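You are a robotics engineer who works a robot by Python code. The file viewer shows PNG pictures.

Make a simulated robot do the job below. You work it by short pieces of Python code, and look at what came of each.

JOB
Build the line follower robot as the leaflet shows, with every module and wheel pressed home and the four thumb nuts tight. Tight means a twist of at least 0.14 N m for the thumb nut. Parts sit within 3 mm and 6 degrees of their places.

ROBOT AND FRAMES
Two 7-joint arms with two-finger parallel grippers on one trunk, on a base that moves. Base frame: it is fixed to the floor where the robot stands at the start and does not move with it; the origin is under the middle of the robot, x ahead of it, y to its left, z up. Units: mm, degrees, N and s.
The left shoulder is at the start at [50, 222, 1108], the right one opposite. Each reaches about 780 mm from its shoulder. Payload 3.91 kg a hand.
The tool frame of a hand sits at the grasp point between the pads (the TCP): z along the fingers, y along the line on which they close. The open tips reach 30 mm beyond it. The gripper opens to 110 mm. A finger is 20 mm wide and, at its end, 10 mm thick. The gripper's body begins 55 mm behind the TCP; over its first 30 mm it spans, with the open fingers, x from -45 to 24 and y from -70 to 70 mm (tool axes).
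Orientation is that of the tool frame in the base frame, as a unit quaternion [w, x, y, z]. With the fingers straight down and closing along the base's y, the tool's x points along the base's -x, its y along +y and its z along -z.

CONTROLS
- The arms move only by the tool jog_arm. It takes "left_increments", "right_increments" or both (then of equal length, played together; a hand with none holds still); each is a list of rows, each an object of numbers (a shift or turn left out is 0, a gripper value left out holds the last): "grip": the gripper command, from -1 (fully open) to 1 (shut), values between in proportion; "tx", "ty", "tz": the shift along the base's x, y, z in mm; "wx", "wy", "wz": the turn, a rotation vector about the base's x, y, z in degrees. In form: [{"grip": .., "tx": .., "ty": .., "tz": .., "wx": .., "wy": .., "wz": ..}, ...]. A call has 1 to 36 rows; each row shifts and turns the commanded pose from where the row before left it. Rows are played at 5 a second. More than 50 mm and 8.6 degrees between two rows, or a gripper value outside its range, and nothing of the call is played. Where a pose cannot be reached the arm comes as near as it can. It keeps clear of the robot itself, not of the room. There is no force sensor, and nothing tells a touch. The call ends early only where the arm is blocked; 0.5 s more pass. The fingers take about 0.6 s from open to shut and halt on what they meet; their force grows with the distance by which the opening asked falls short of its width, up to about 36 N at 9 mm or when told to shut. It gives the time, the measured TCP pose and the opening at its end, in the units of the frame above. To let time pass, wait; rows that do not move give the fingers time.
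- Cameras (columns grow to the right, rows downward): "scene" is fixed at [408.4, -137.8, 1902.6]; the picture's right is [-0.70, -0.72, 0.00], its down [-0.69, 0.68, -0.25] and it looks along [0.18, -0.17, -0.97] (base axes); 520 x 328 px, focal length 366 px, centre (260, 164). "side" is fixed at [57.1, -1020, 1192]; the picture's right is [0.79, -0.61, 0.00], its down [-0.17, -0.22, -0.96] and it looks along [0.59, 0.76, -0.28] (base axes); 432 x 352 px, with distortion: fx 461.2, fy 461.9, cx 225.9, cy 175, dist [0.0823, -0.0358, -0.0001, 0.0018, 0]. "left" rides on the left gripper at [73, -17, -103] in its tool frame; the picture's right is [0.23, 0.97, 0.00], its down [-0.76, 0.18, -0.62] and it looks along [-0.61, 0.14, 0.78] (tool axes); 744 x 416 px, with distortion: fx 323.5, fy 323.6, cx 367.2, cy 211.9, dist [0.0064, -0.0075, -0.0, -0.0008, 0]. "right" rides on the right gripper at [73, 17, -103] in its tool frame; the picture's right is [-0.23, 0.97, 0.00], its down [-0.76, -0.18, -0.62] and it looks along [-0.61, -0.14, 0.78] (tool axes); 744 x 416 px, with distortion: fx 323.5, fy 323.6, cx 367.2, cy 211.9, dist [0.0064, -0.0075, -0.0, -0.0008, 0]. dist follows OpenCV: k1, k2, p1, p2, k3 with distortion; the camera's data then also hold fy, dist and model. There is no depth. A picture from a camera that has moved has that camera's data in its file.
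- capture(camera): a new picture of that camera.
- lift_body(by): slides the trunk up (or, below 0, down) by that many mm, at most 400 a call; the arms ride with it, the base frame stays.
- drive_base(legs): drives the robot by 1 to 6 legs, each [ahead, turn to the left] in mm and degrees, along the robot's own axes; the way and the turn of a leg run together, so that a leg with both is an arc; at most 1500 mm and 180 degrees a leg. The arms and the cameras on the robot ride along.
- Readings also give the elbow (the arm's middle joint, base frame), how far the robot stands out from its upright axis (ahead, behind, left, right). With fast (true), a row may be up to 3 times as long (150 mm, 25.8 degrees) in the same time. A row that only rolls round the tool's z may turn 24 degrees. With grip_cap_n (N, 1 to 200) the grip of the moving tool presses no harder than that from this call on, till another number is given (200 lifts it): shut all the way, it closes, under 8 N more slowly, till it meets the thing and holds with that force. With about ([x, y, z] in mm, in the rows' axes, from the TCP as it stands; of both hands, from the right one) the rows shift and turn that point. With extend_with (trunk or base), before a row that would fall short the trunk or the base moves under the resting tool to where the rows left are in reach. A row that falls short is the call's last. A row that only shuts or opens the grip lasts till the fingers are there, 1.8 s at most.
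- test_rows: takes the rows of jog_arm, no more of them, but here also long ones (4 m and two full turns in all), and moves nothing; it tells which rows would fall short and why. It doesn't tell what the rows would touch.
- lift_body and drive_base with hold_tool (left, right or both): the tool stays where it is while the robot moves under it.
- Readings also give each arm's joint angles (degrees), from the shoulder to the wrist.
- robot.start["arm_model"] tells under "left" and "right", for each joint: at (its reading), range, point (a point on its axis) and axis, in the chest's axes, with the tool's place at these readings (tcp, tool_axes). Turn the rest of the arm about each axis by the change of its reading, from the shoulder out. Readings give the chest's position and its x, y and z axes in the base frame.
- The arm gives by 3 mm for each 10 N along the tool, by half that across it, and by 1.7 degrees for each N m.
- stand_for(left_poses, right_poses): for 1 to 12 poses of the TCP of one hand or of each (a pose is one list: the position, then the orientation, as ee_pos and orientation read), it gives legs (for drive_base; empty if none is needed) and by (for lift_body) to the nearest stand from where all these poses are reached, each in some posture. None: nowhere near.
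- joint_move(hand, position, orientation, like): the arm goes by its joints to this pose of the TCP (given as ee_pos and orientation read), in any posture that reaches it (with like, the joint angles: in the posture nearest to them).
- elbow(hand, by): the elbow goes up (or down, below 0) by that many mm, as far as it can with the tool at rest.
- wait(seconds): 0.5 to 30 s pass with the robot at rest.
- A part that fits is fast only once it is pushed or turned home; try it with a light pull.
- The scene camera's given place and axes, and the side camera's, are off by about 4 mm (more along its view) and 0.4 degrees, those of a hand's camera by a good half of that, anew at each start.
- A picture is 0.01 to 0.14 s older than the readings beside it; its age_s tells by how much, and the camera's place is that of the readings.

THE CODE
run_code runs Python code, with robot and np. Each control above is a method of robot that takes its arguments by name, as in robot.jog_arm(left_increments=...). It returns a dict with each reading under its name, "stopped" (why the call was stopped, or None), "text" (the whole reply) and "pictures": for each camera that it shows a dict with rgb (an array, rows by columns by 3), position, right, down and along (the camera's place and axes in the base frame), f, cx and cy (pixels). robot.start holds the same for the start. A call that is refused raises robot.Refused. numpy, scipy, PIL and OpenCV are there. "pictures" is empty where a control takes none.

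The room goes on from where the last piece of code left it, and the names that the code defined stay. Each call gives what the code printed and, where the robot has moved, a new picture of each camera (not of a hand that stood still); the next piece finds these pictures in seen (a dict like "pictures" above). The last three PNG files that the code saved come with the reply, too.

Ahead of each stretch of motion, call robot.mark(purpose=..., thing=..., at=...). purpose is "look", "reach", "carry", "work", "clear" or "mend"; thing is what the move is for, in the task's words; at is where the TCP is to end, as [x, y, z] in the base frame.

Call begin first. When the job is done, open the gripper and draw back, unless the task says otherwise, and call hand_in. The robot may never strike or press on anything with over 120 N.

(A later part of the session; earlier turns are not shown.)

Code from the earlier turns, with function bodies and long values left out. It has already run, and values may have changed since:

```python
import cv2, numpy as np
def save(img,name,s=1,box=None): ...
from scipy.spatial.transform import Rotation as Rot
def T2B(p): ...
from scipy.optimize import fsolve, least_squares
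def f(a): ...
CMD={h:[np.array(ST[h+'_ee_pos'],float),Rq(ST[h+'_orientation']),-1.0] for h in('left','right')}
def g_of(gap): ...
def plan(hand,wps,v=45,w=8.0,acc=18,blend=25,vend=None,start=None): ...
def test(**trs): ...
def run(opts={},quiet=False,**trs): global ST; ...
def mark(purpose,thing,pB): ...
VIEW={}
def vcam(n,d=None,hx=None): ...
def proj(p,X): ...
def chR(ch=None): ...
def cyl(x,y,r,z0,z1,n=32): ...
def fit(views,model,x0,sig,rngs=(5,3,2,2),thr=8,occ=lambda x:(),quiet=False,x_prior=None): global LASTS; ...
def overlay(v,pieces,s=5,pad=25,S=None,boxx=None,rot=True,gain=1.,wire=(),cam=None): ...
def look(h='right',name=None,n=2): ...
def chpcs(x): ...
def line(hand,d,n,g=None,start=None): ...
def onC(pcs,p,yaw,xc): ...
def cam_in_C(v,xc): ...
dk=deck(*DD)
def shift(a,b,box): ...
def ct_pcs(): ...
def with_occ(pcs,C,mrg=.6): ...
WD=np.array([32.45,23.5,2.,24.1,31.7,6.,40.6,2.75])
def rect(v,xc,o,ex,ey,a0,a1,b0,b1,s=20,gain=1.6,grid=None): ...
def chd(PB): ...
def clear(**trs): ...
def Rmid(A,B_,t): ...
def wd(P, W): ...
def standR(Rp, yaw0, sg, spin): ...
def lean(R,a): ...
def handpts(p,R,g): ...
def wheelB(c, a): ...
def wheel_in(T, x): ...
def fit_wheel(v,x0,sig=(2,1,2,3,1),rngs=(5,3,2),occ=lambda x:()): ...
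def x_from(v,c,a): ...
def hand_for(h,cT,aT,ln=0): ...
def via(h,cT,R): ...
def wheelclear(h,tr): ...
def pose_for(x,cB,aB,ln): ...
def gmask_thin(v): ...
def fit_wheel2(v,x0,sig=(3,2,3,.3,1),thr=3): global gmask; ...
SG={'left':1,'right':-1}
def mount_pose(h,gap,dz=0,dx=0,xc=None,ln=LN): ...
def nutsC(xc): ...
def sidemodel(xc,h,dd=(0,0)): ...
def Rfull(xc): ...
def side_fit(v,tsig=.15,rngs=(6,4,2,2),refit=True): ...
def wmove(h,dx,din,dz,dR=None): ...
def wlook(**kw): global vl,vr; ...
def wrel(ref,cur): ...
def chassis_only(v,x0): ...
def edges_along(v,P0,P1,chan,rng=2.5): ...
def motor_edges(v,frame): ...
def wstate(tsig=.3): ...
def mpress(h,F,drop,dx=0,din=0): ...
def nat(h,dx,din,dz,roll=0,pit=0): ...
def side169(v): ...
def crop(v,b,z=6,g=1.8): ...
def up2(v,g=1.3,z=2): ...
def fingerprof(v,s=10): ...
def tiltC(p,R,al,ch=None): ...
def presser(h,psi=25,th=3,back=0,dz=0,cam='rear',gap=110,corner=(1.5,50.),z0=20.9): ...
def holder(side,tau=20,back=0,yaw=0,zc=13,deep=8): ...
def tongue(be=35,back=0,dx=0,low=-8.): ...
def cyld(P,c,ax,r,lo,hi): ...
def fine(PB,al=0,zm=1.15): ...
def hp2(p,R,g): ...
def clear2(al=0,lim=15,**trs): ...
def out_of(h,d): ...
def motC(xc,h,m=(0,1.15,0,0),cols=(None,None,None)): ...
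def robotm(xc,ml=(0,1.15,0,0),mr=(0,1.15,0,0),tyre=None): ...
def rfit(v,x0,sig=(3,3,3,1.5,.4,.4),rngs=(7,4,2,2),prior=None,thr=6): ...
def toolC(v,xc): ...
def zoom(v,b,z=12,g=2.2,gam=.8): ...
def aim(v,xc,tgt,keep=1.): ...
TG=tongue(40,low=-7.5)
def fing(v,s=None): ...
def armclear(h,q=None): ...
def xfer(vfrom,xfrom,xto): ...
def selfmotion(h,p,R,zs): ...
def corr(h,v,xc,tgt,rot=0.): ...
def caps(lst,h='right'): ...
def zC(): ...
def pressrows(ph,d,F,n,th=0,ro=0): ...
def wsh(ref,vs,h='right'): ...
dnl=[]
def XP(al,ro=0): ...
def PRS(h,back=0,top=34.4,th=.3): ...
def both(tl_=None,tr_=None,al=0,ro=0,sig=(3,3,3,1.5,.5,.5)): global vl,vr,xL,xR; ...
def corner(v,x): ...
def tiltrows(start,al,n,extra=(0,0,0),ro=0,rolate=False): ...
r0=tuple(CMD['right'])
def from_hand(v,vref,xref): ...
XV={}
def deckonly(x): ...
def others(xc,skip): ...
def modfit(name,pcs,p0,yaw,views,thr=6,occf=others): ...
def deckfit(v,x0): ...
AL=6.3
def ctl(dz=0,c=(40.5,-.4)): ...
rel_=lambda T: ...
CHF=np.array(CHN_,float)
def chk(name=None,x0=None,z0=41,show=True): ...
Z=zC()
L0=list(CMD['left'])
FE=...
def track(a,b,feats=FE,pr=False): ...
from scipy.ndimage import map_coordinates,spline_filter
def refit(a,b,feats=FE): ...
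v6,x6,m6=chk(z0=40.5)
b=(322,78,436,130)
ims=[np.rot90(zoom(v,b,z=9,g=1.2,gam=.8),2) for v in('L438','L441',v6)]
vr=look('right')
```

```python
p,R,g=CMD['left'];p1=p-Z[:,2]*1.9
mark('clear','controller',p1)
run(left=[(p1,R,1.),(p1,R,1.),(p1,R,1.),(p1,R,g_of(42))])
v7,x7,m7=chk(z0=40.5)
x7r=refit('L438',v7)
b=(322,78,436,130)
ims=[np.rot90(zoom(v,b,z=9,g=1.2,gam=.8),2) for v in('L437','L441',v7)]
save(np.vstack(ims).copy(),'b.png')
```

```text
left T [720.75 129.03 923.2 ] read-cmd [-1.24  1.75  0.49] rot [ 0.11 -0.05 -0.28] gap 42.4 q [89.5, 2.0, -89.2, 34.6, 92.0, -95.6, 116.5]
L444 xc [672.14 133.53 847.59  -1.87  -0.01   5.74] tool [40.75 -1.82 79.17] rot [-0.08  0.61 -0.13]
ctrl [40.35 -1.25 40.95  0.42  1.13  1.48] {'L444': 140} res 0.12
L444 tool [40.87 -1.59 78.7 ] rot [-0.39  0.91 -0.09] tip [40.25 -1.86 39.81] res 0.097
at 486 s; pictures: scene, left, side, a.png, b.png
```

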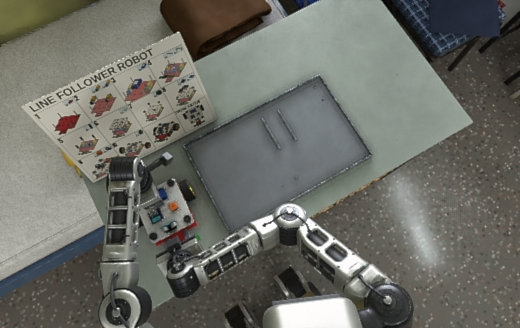

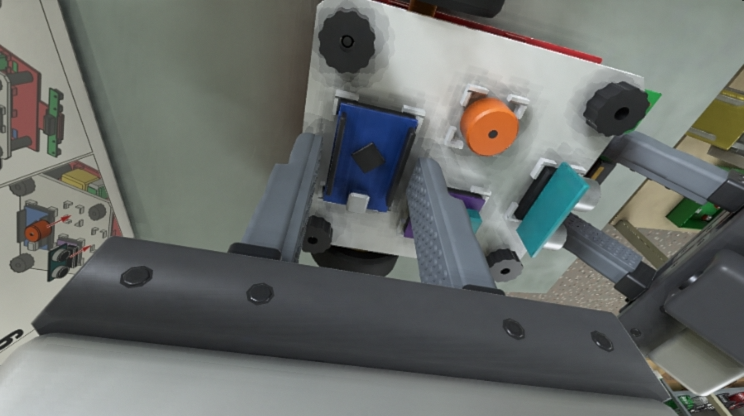

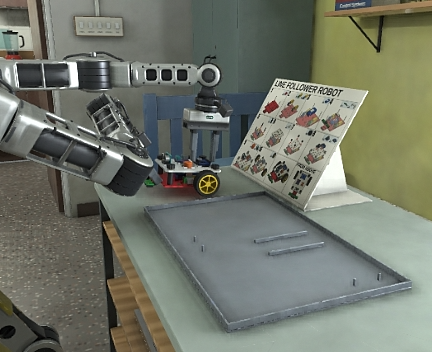

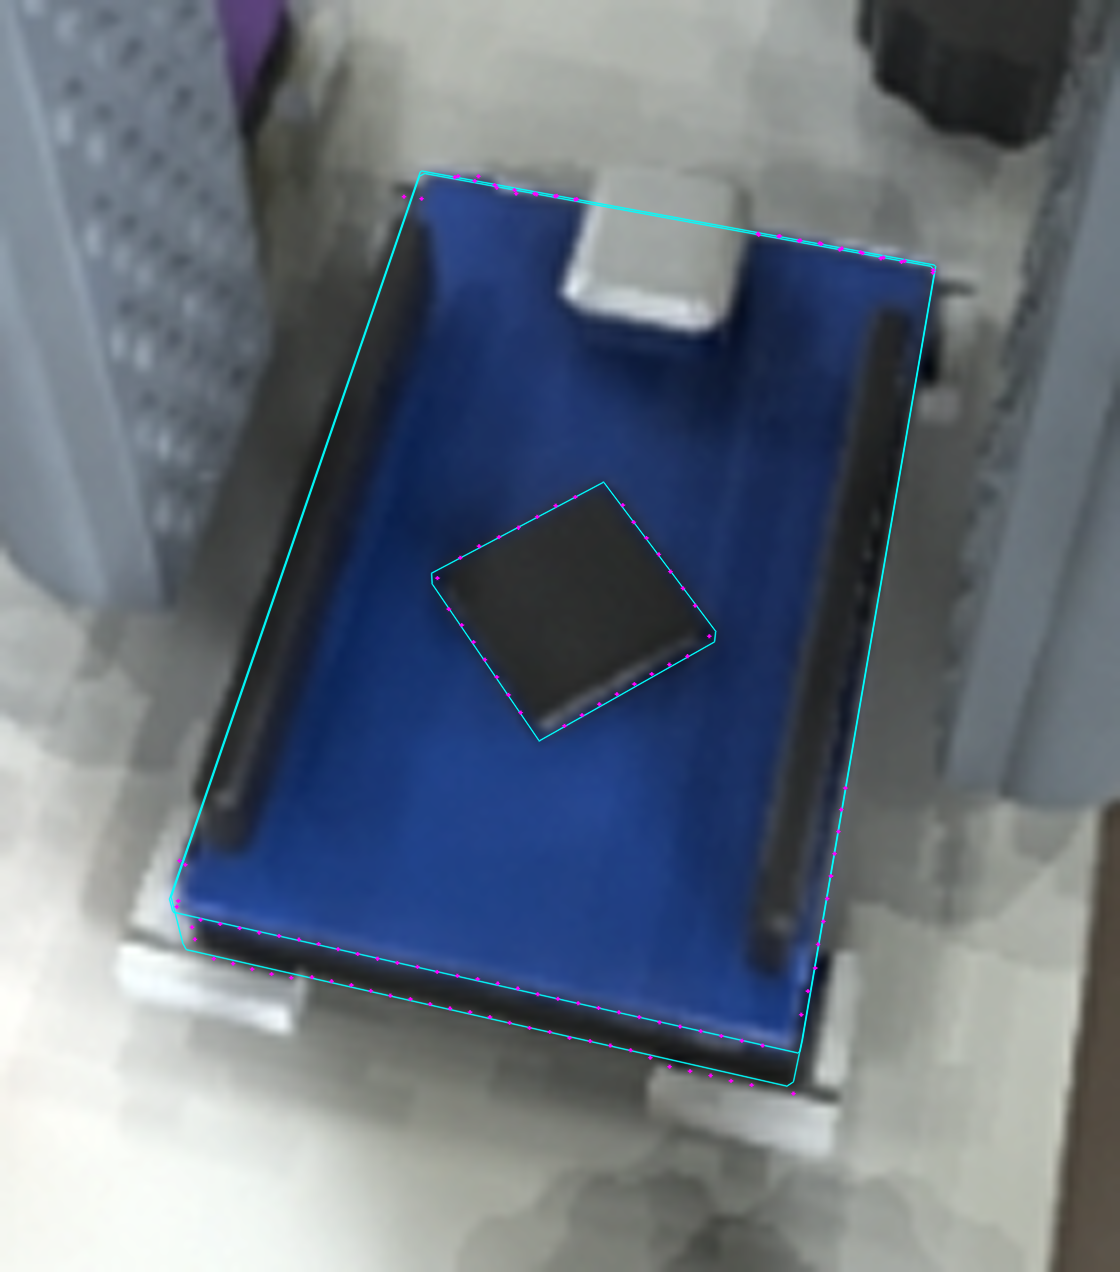

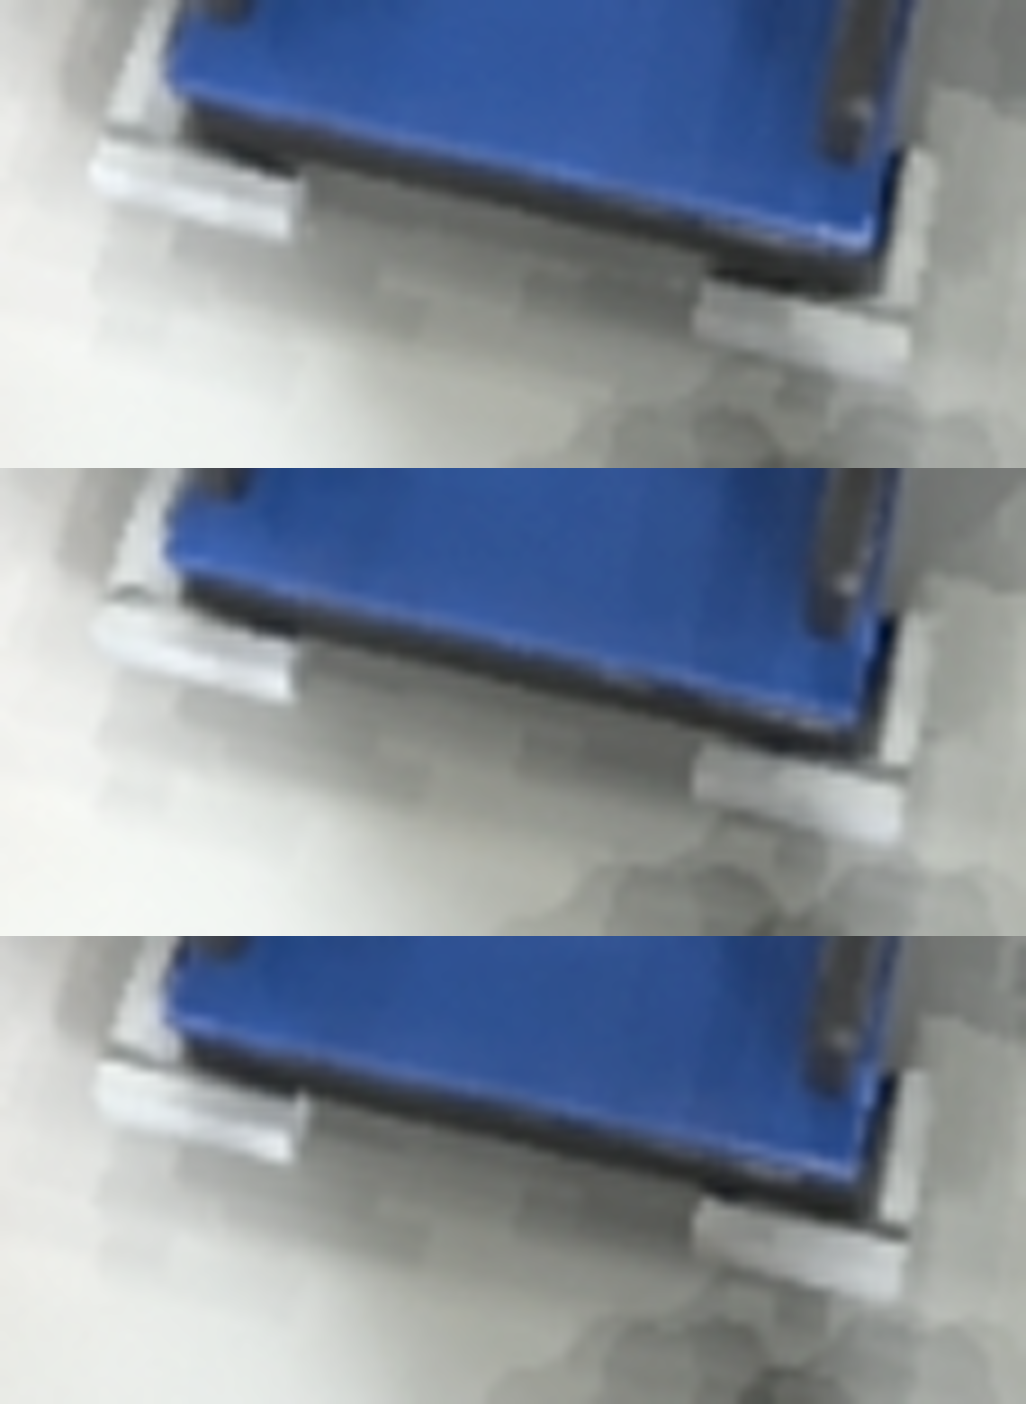

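```python
XR={}
for v in('L435','L437','L438','L441','L442','L444'): XR[v]=refit('L441',v)
XVo={v:XV[v].copy() for v in XR}
for v in XR: XV[v]=XR[v]
CF=[((40.4,-5.2,48.4),14),((40.4,18.5,52.5),9),((26.5,-24,47),6),((54.5,-24,47),6),((40.4,-26,46),7)]
def ctrack(a,b,CF=CF):
    X,U=track(a,b,CF,pr=False);cb=cam_in_C(b,XV[b])
    print(b,'px',(U-proj(cb,X)).round(2).tolist())
    o=least_squares(lambda d:((proj(cb,X+d)-U)/.1).ravel(),np.zeros(3),loss='soft_l1');print('   move',o.x.round(2))
for v in('L437','L438','L442','L444'): ctrack('L441',v)
for v in XR: modfit('ctrl',ct_pcs(),(40.4,-.5,41),90,[v])
ims=[rect(v,XV[v],(0,0,46.5),(1,0,0),(0,1,0),15,66,-36,33,s=9,gain=1.3) for v in('L437','L441','L444')]
save(np.hstack(ims),'a.png')
```

```text
L435 tool [40.18  0.83 91.2 ] rot [ 0.26 -0.09 -0.51] tip [40.25  1.   52.3 ] res 0.129
L437 tool [40.17 -0.68 78.21] rot [-0.42  0.27 -0.06] tip [39.99 -0.96 39.31] res 0.057
L438 tool [40.58 -1.33 80.76] rot [-0.26  0.04 -0.1 ] tip [40.56 -1.5  41.86] res 0.053
L441 tool [40.29 -1.34 79.43] rot [-0.36  0.04 -0.15] tip [40.26 -1.58 40.53] res 0.0
L442 tool [40.4  -1.33 79.39] rot [-0.37  0.23 -0.12] tip [40.25 -1.58 40.49] res 0.027
L444 tool [40.88 -1.64 78.71] rot [-0.26  0.91 -0.11] tip [40.26 -1.82 39.81] res 0.084
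L437 px [[-0.66, 1.3], [-0.78, 1.84], [-0.34, 1.18], [-1.12, 1.93], [-0.15, 1.37]]
   move [0.32 0.04 1.54]
L438 px [[-0.67, 1.38], [-0.52, 1.56], [-0.24, 1.08], [-0.98, 1.31], [-0.5, 1.14]]
   move [0.28 0.02 1.39]
L442 px [[-0.03, -0.06], [0.05, -0.13], [0.07, 0.03], [-0.1, -0.03], [0.11, 0.04]]
   move [-0.02  0.03 -0.1 ]
L444 px [[-0.0, -0.23], [-0.11, -0.24], [-0.11, -0.24], [-0.2, 0.07], [-0.95, -0.27]]
   move [ 0.07 -0.02 -0.13]
ctrl [40.63 -0.68 41.59  0.17  0.6   0.91] {'L435': 176} res 0.20
ctrl [40.67 -0.74 41.43  0.24  0.64  1.13] {'L437': 169} res 0.18
ctrl [40.73 -1.03 42.05  0.12  0.33  1.17] {'L438': 139} res 0.17
ctrl [40.42 -1.11 40.68  0.02  0.3   1.34] {'L441': 141} res 0.17
ctrl [40.42 -1.12 40.65 -0.    0.31  1.4 ] {'L442': 140} res 0.09
ctrl [40.32 -1.19 40.48  0.34  1.22  1.67] {'L444': 140} res 0.14
at 486 s; pictures: a.png
```

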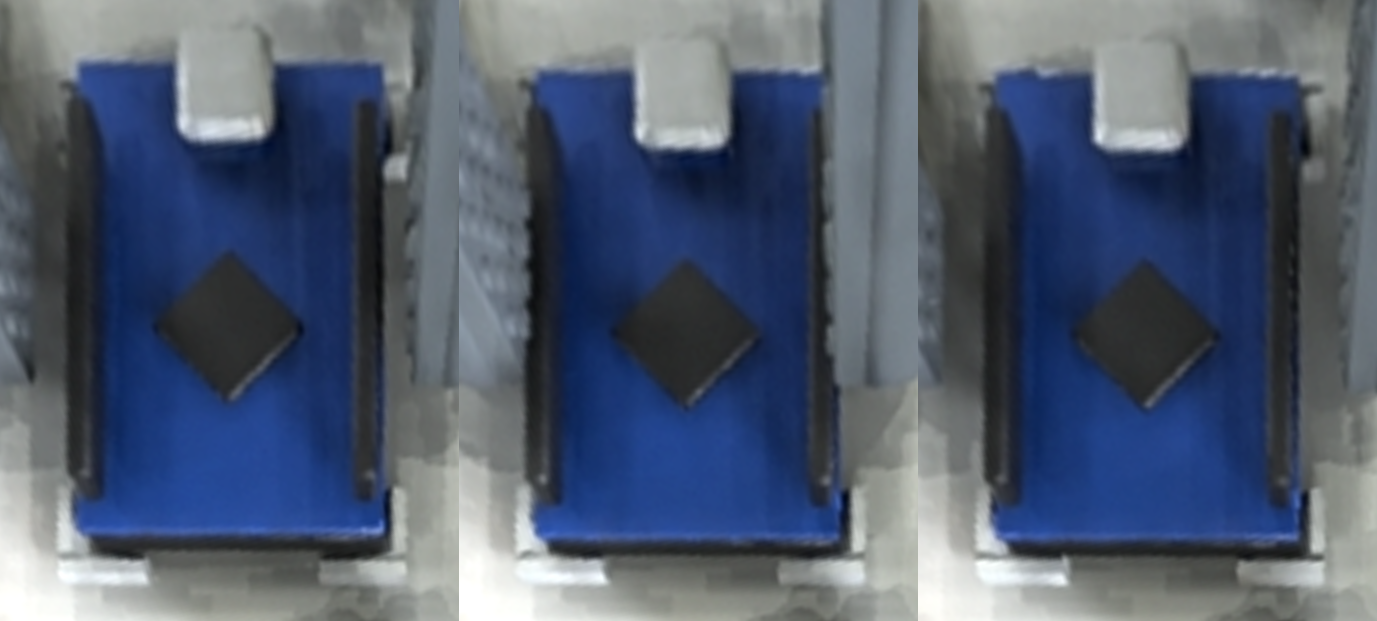

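```python
def showC(p,R,ch):
    return ((p-T2B(ch[:3]))@chR(ch)).round(2),np.degrees(Rot.from_matrix(chR(ch).T@R@TG[1].T).as_rotvec()).round(2)
CHo=CHF+np.array([35,0,0,0])
print('TG',TG[0].round(2))
print('r0',showC(r0[0],r0[1],CHo))
print('now',showC(CMD['right'][0],CMD['right'][1],CHF))
print('dnl',len(dnl))
pb,Rb,_=tiltrows(CMD['right'],-AL,4)[-1];print('back',showC(pb,Rb,CHF))
for k in sorted(XV,key=lambda s:int(s[1:]) if s[1:].isdigit() else 0)[-30:]: print(k,np.round(XV[k],2))
```

```text
TG [-96.62   0.    21.91]
r0 (array([-94.79,  -0.45,  22.21]), array([-0.33, -0.09,  0.23]))
now (array([-88.63,  -0.86,  40.07]), array([0.13, 6.7 , 0.25]))
dnl 6
back (array([-94.39,  -0.86,  23.95]), array([0.12, 0.4 , 0.26]))
R314 [706.36 131.43 842.08  -1.89   0.03  -0.2 ]
R318 [705.34 132.59 840.98  -1.72   0.01  -0.05]
R320 [705.03 133.32 840.74  -1.79   0.31  -0.08]
R322 [704.33 131.92 840.32  -1.73  -0.12  -0.08]
R326 [704.15 133.12 840.42  -1.65   0.14   0.93]
R330 [704.29 133.37 840.03  -1.71  -0.04   0.85]
R348 [704.16 133.29 840.17  -1.58  -0.03   1.36]
R350 [704.17 133.12 840.5   -1.58  -0.09   0.38]
L397 [705.12 134.07 840.09  -1.76   0.16   0.04]
R398 [703.95 133.15 841.59  -1.43   0.35   0.26]
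L399 [704.02 133.93 839.97  -1.76   0.11  -0.02]
R400 [703.84 133.53 841.73  -1.65   0.31   0.16]
L401 [704.53 133.78 840.7   -1.94   0.08  -0.06]
R404 [705.46 134.44 841.64  -1.32   0.21   0.11]
L413 [708.1  134.79 847.15  -1.75   0.16   6.21]
R414 [707.21 134.27 849.91  -1.68   0.55   6.27]
L417 [703.86 133.84 840.87  -2.24  -0.51   0.33]
R418 [705.33 134.26 840.75  -2.    -0.21   0.02]
L419 [703.3  134.19 841.14  -2.32  -0.64   0.53]
R420 [705.72 134.23 839.9   -1.76  -0.11  -0.02]
L423 [703.41 133.27 840.91  -2.47  -0.66   0.7 ]
L429 [705.6  133.05 847.91  -2.34  -0.52   6.69]
L435 [672.44 132.63 847.76  -1.95  -0.14   6.24]
L437 [672.38 132.85 847.75  -1.9    0.03   6.05]
L438 [672.71 133.05 848.74  -1.94  -0.1    6.11]
L439 [671.84 132.64 848.58  -1.98  -0.01   6.11]
L440 [672.14 134.32 848.04  -1.9   -0.1    6.16]
L441 [672.19 133.12 847.97  -1.79  -0.21   5.8 ]
L442 [671.99 133.38 848.98  -1.88   0.12   5.9 ]
L444 [672.46 133.61 847.82  -1.9    0.17   5.44]
at 486 s; pictures: none, as the robot has not moved
```

```python
print(WD)
for v in('L397','R398','L399','R400','L401','R404','L417','R418','L419','R420','L423'):
    p,R=toolC(v,XV[v]);c=cam_in_C(v,XV[v]);print(v,'tcp',p.round(0),'z',R[:,2].round(2),'y',R[:,1].round(2),'cam',c['position'].round(0),'g',round(VIEW[v]['cmd'][2],2))
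vr=look('right');print(vr)
for bx in((0,240,110,300),(640,60,744,190),(320,100,410,170),(350,185,420,235)):
    print(bx,shift('R436',vr,bx).round(2))
save(np.vstack([np.hstack([np.rot90(VIEW[a]['rgb'],2),np.rot90(VIEW[b]['rgb'],2)]) for a,b in(('L397','R398'),('L401','R404'),('L417','R418'))]).copy(),'a.png')
```

```text
[32.45 23.5   2.   24.1  31.7   6.   40.6   2.75]
L397 tcp [-116.    1.   53.] z [ 0.64 -0.   -0.77] y [ 0.  1. -0.] cam [-238.  -16.   83.] g -0.13
R398 tcp [ -36. -104.   90.] z [ 0.43  0.9  -0.05] y [0.02 0.05 1.  ] cam [-145. -164.  113.] g -1.0
L399 tcp [-98.   1.  22.] z [ 0.64  0.   -0.77] y [0. 1. 0.] cam [-220.  -16.   51.] g -0.02
R400 tcp [-25. -80.  88.] z [ 0.57  0.82 -0.01] y [0.   0.01 1.  ] cam [-143. -122.  107.] g -1.0
L401 tcp [-96.  -0.  22.] z [ 0.64  0.01 -0.76] y [-0.  1.  0.] cam [-218.  -18.   51.] g 1.0
R404 tcp [-17. -69.  89.] z [ 0.57  0.82 -0.01] y [0.   0.01 1.  ] cam [-135. -111.  108.] g -1.0
L417 tcp [-40. 104.  88.] z [ 0.58 -0.81 -0.01] y [ 0.    0.01 -1.  ] cam [-159.  142.  106.] g -1.0
R418 tcp [-114.    1.   50.] z [ 0.64  0.01 -0.77] y [-0.    1.    0.01] cam [-235.   18.   83.] g -0.13
L419 tcp [-24.  82.  88.] z [ 0.58 -0.82 -0.01] y [ 0.    0.01 -1.  ] cam [-143.  121.  105.] g -1.0
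R420 tcp [-97.   0.  22.] z [ 0.64  0.   -0.77] y [-0.  1.  0.] cam [-219.   18.   54.] g -0.02
L423 tcp [-17.  69.  89.] z [ 0.58 -0.82 -0.  ] y [ 0.    0.01 -1.  ] cam [-136.  108.  106.] g -1.0
R445
(0, 240, 110, 300) [-0.58  1.12]
(640, 60, 744, 190) [0.05 0.65]
(320, 100, 410, 170) [-0.26 -0.8 ]
(350, 185, 420, 235) [0.07 0.87]
at 486 s; pictures: a.png
```

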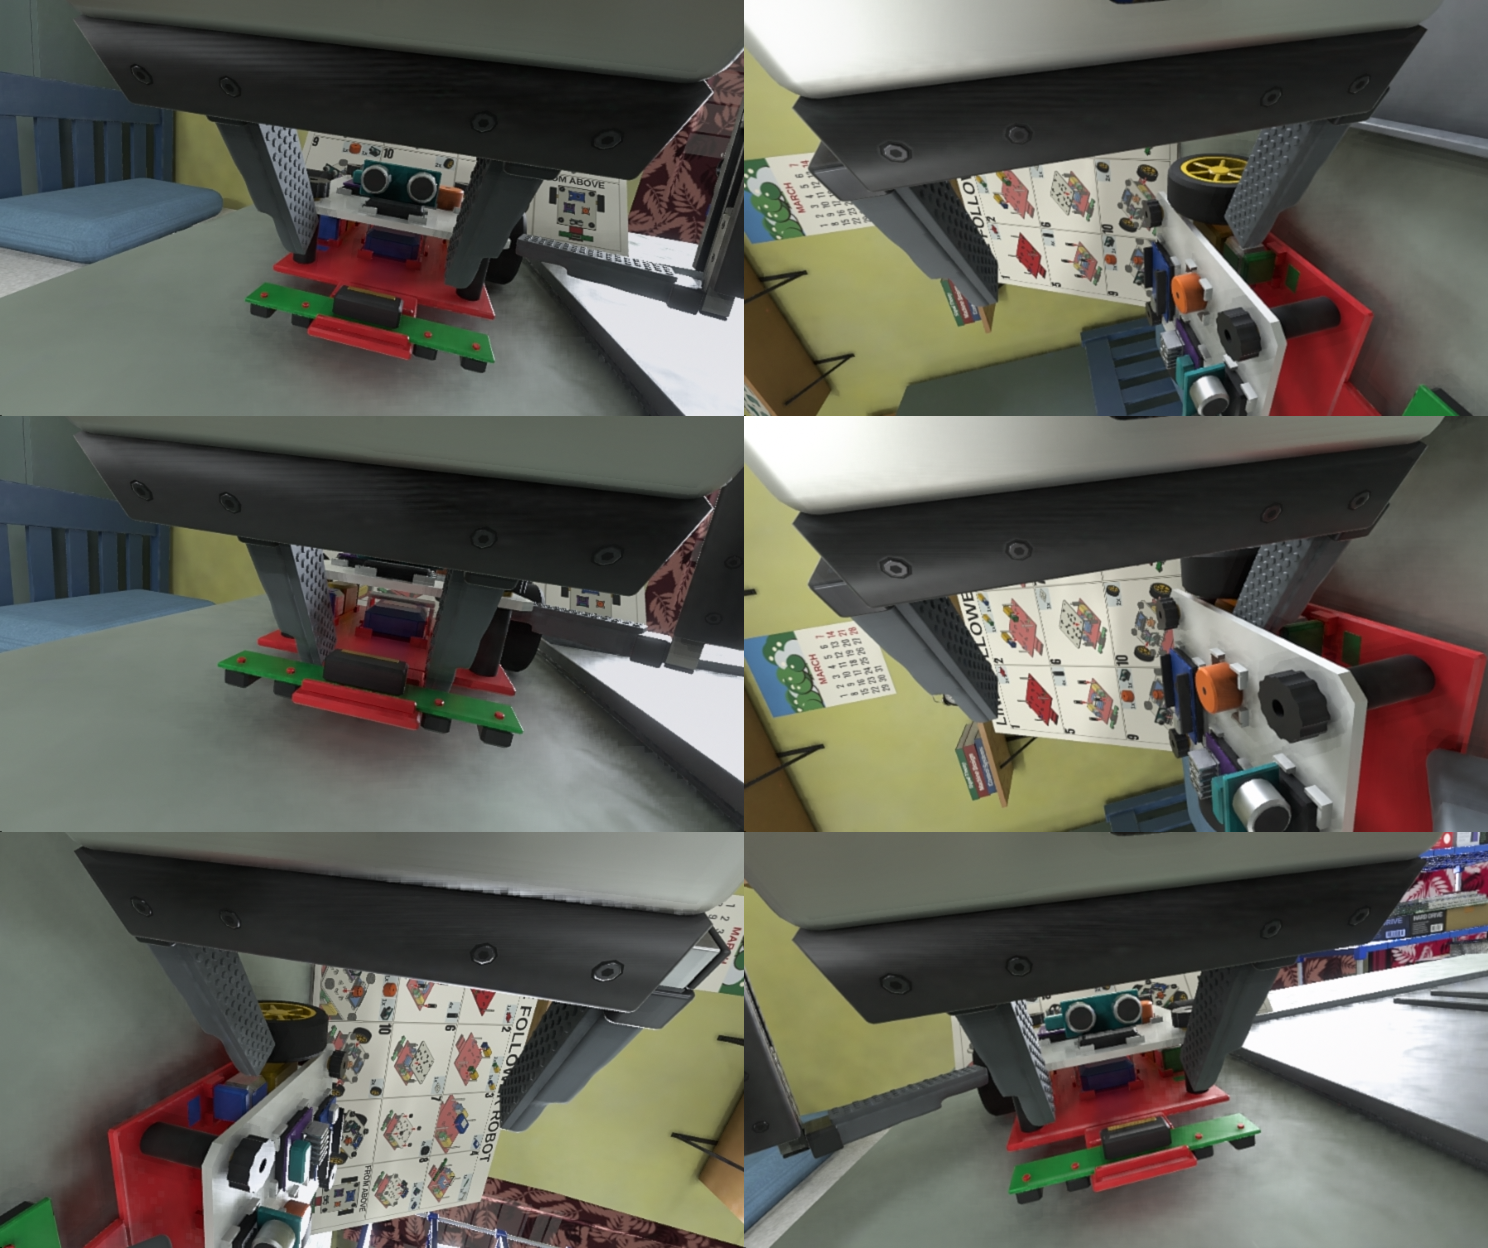

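```python
for nm,bx in(('Lwheel',(496,152,536,215)),('Lspacer',(462,150,496,200)),('Rmotor',(322,205,348,246)),('batt',(356,190,416,232)),('deckL',(490,213,526,238)),('sensorL',(440,78,515,130)),('sensorR',(205,138,290,175))):
    print(nm,shift('R436','R445',bx).round(2),shift('R434','R436',bx).round(2))
b=(300,140,545,260)
save(np.vstack([np.rot90(zoom(v,b,z=6,g=1.8,gam=.8),2) for v in('R436','R445')]).copy(),'a.png')
WF=[((28.7,91,43),16),((20,-91,43),0)]
ims=[rect(v,XV[v],(0,0,43),(1,0,0),(0,1,0),-15,72,50,115,s=7,gain=2.2) for v in('L437','L444')]
ims2=[rect(v,XV[v],(0,0,30),(1,0,0),(0,1,0),-15,72,-100,-55,s=7,gain=2.2) for v in('L437','L444')]
save(np.vstack([np.hstack(ims),np.hstack(ims2)]),'b.png')
```

```text
Lwheel [0.3  1.09] [0.08 0.13]
Lspacer [0.19 0.52] [-0.26 -0.12]
Rmotor [0.2  1.18] [0.01 0.16]
batt [0.1  0.81] [-0.38  0.27]
deckL [0.41 0.12] [ 0.58 -0.14]
sensorL [-0.22 -0.81] [0.21 0.09]
sensorR [-0.12 -0.49] [ 0.13 -0.12]
at 486 s; pictures: a.png, b.png
```

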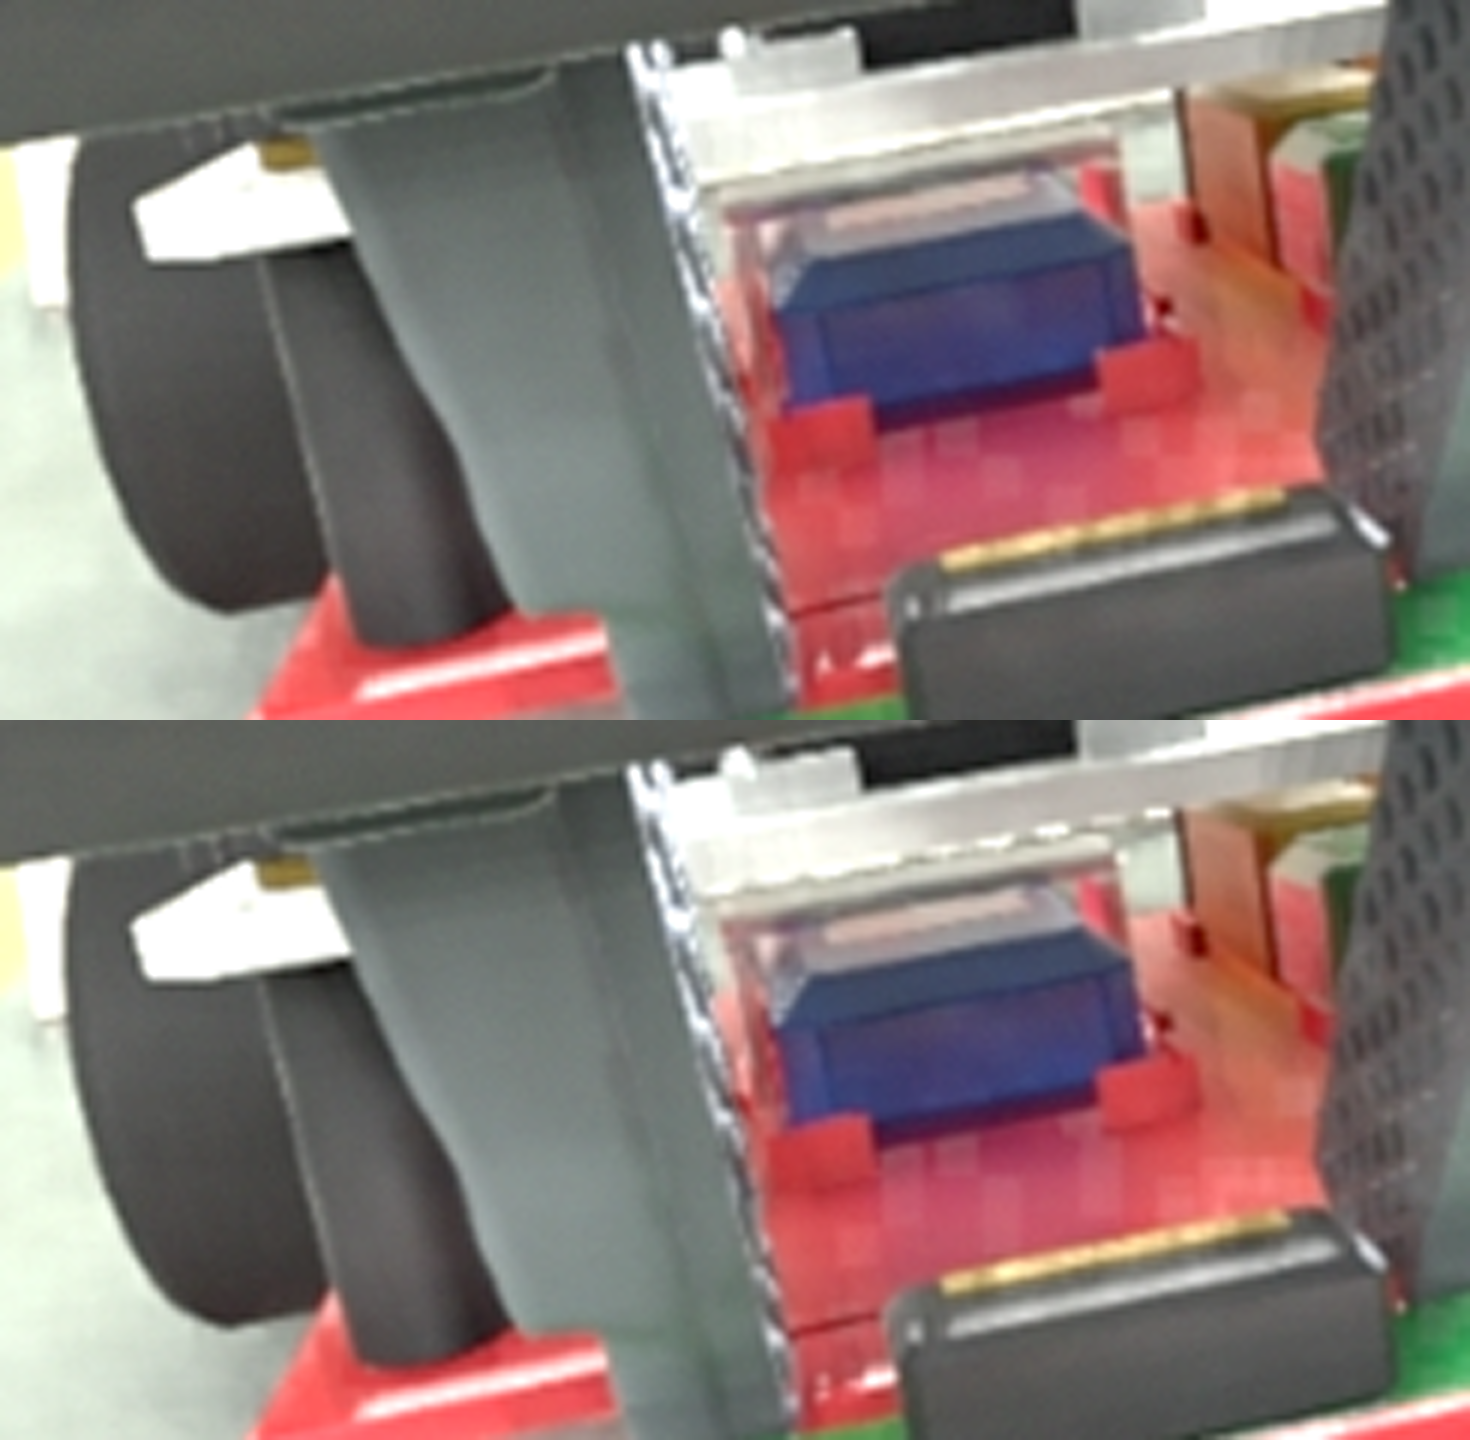

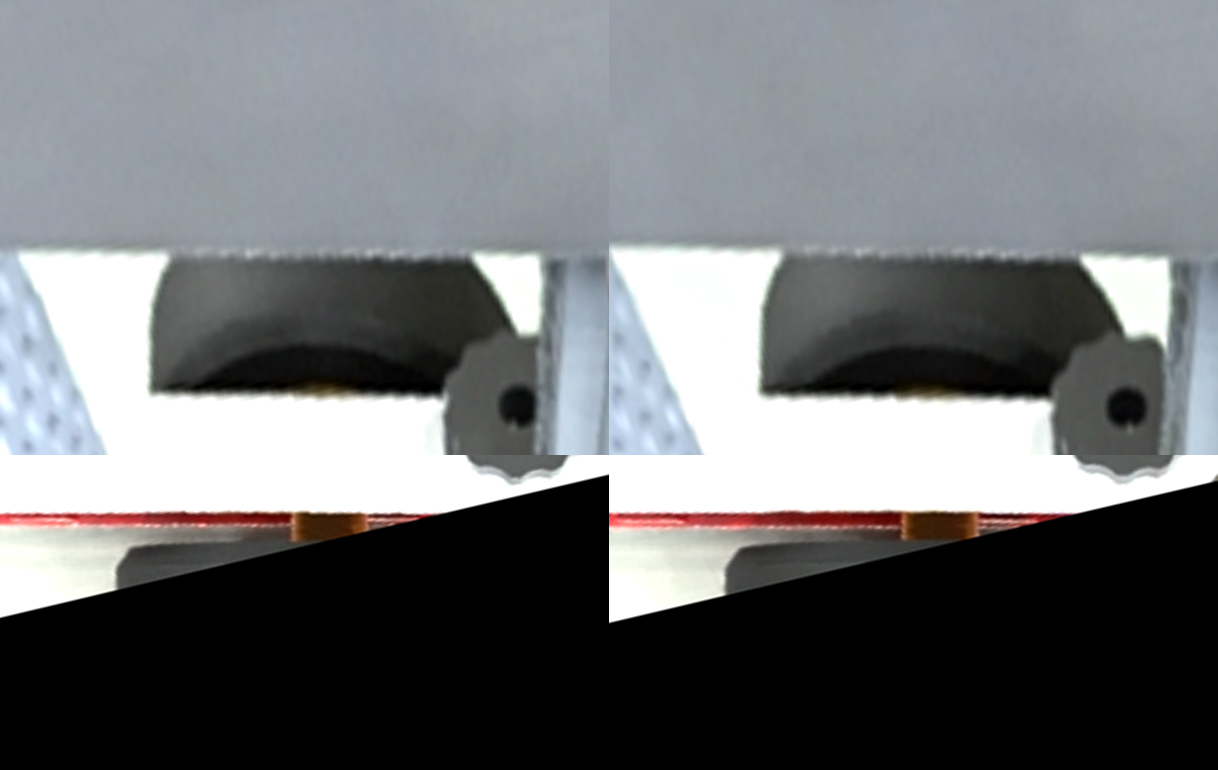

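```python
p,R,g=CMD['left']
pU=p+Z[:,2]*55+chR(CHF)@np.array([-12,8,0.])
tl=plan('left',[(p+Z[:,2]*22,R,g),(pU,R,g_of(70))],v=12,acc=6,blend=8)
trr=[tuple(CMD['right'])]*2+tiltrows(CMD['right'],-6.1,8)
print(len(tl),len(trr),test(left=tl,right=trr)['text'][:200])
mark('carry','line follower robot',trr[-1][0])
run(left=tl,right=trr)
v=look('left',n=3);x=fit([v],lambda x:with_occ(chpcs(x)[:2]+onC(dk[:1],(1.05,-.4,38.9),0,x)+[(p[0],'dark') for p in onC([(cyl(px,py,10.3,41.5,51,24),None) for px in(-57,59.1) for py in(-50.2,50.2)],(0,0,0),0,x)],vcam(v)['position'],.2),XP(-.3),(3,3,2,1.5,1,1),rngs=(7,4,2,2),thr=6);XV[v]=x;vU=v
m=chpcs(x)[:2]+onC(dk[:1],(1.05,-.4,38.9),0,x)+nutsC(x)
save(overlay(v,m,s=4),'a.png')
vr=look('right');print(v,vr)
for nm,bx in(('Lwheel',(496,152,536,215)),('Rmotor',(322,205,348,246)),('batt',(356,190,416,232)),('sensorL',(440,78,515,130)),('sensorR',(205,138,290,175))):
    print(nm,shift('R445',vr,bx).round(2))
```

```text
7 10 every row is in reach
left T [714.4  139.05 976.  ] read-cmd [-1.93  3.55 -1.38] rot [-0.06 -0.06 -0.52] gap 70.4 q [95.9, 4.7, -90.7, 38.5, 96.9, -99.9, 117.9]
right T [573.   136.58 863.3 ] read-cmd [-2.51  0.5  -1.77] rot [0.13 0.36 0.1 ] gap 43.1 q [58.4, -4.9, -80.0, 92.3, 18.1, -103.8, 87.7]
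fit [669.17 133.83 840.83  -2.01  -0.7   -0.6 ] {'L446': (289, 0.25)}
L446 R447
Lwheel [-0.47 -0.56]
Rmotor [ 0.05 -0.1 ]
batt [ 0.21 -0.05]
sensorL [0.02 0.04]
sensorR [0.11 0.19]
at 488 s; pictures: scene, right, left, side, a.png
```

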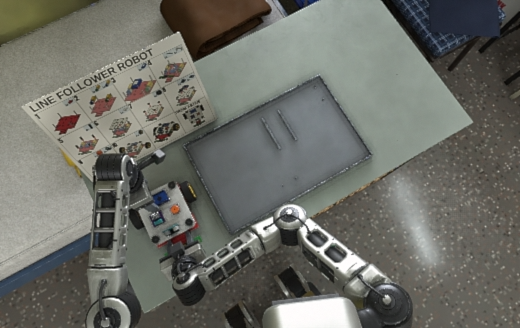

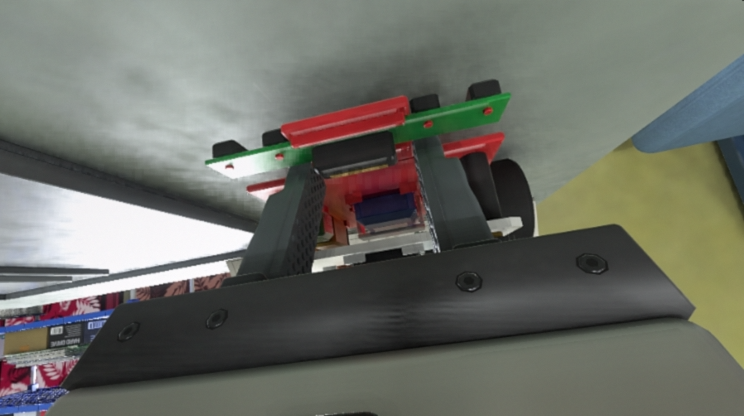

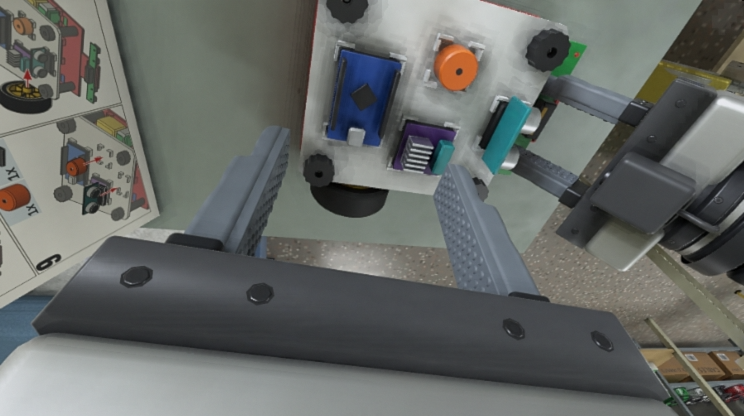

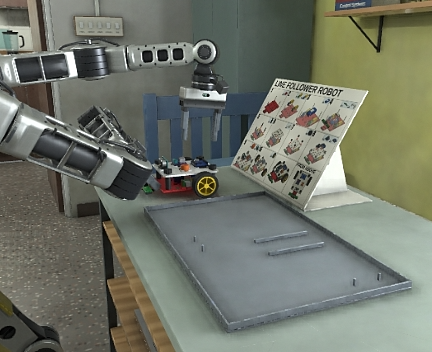

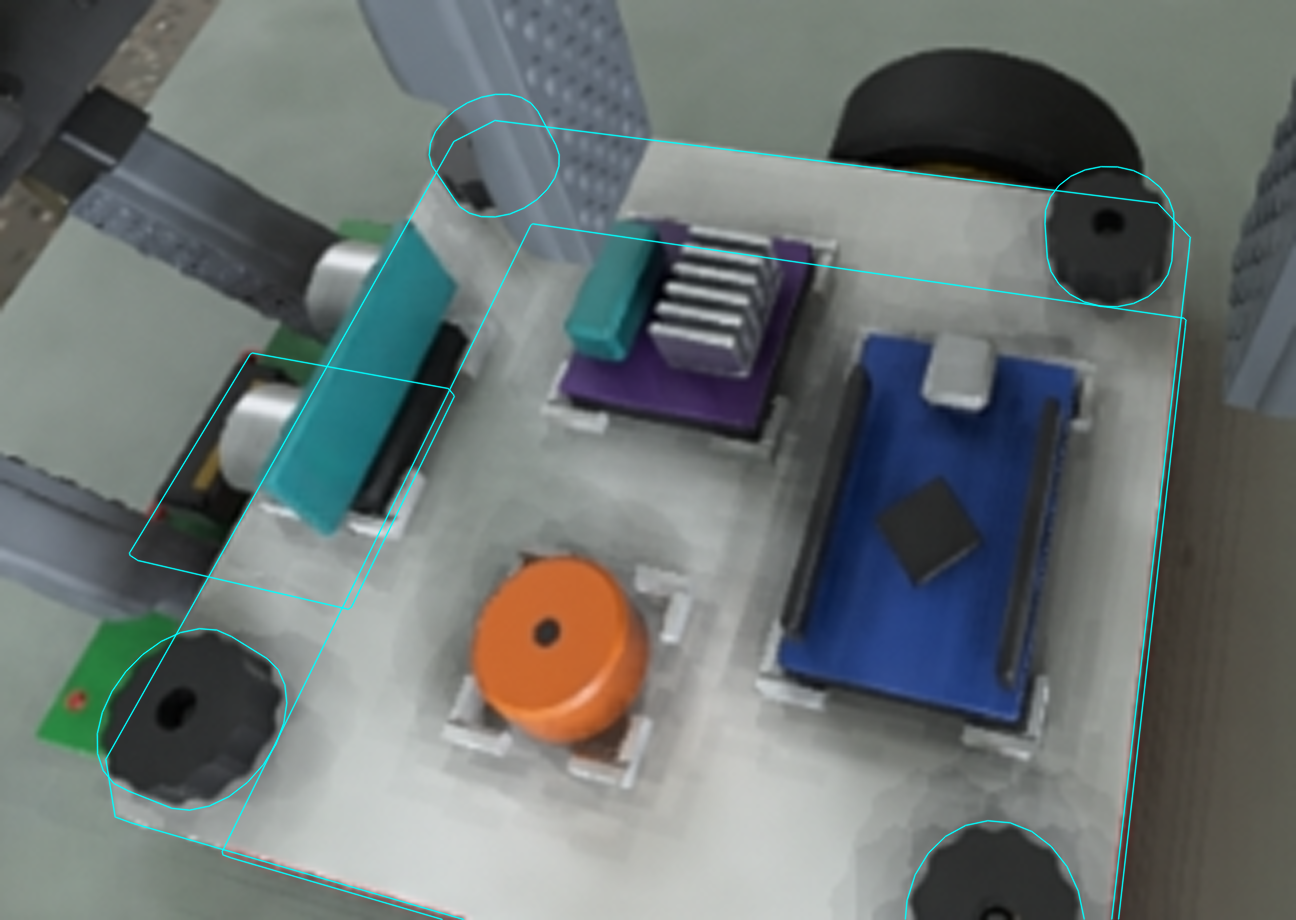

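```python
p,R,g=CMD['right']
pB_=p-R[:,2]*42
t=[(p,R,g_of(60))]+plan('right',[(p-R[:,2]*26,R,g_of(62)),(pB_,R,-1.)],v=12,acc=5,blend=0,start=(p,R,g_of(60)))
clear2(0,lim=8,right=t[1:],left=[tuple(CMD['left'])])
print(test(right=t)['text'][:100],len(t))
mark('clear','line follower robot',pB_)
run(right=t)
vr=look('right',n=4);vl=look('left',n=3);print(vr,vl)
for bx in((330,40,410,150),(430,35,485,95),(520,20,580,80),(300,150,392,222)): print(shift(vU,vl,bx).round(2))
save(np.rot90(zoom(vr,(200,90,560,270),z=4,g=1.7,gam=.8),2).copy(),'a.png')
```

```text
6 rows {'rF plate': (5.5, 0), 'rF tongue': (7.3, 0), 'rF board': (5.8, 0), 'hands': (94.2, 0)}
every row is in reach 7
right T [547.78 137.72 896.  ] read-cmd [-1.08  0.83 -1.53] rot [0.17 0.   0.1 ] gap 109.6 q [59.3, -6.5, -78.2, 98.3, 18.9, -111.6, 88.5]
R448 L449
[0.18 0.  ]
[0.07 0.03]
[-0.36 -0.25]
[ 0.13 -0.12]
at 490 s; pictures: scene, right, side, a.png
```

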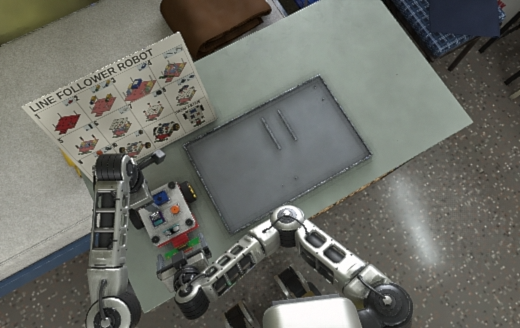

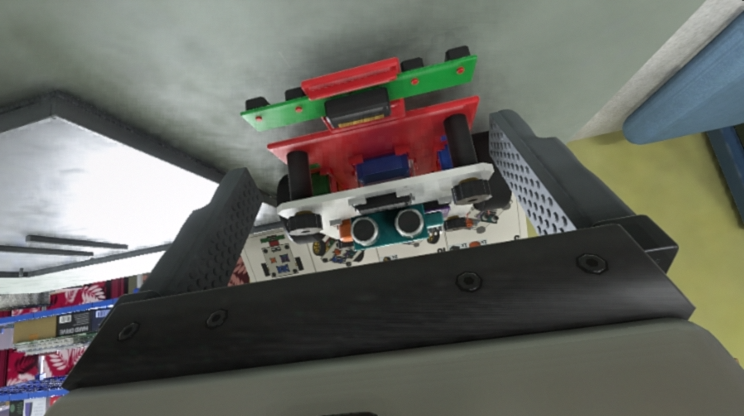

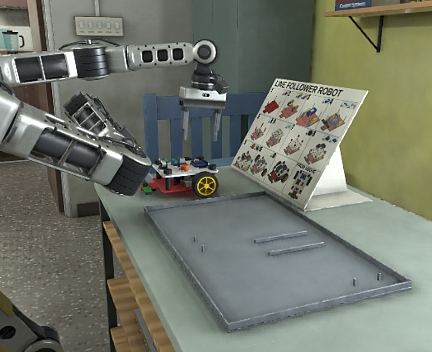

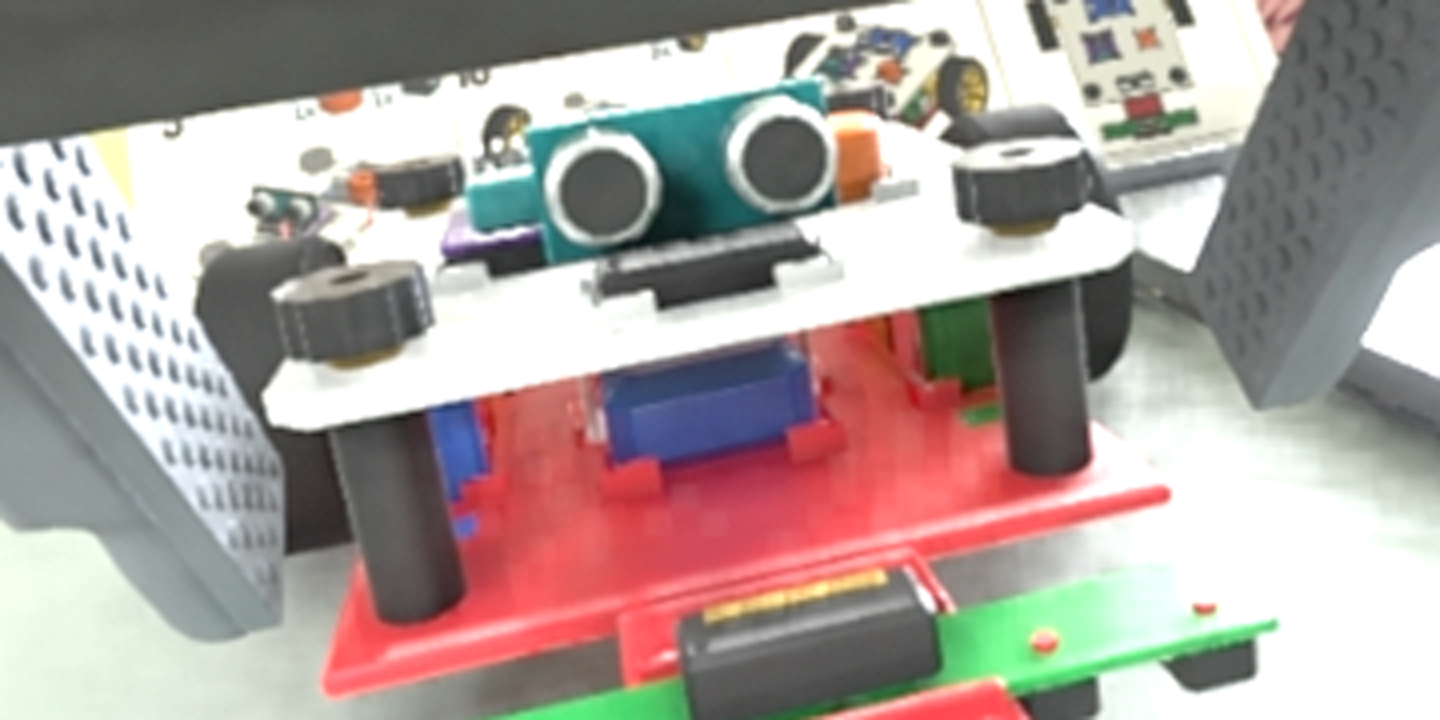

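```python
x=rfit('R448',XP(-.5),sig=(3,3,3,1.5,.6,.6));XV['R448']=x
print(toolC('R448',x)[0].round(1))
def caps2(lst,h):
    sg=SG[h];return np.hstack([rect(v,XV[v],(-23,0,0),(0,sg,0),(0,0,1),34,62,-10,26,s=14,gain=3,grid=[0,5,10,20]) for v in lst])
save(np.vstack([caps2(['R398','R418','R448','L397'],'right'),caps2(['L417','R418','R448','L397'],'left')]),'a.png')
save(overlay('R448',robotm(x,(0,0,0,0),(0,0,0,0))[:-4],s=5,gain=1.6,pad=8),'b.png')
```

```text
fit [670.23 134.35 840.71  -1.89   0.05  -0.18] {'R448': (366, 0.25)}
[-122.    -0.9   56.1]
at 490 s; pictures: a.png, b.png
```

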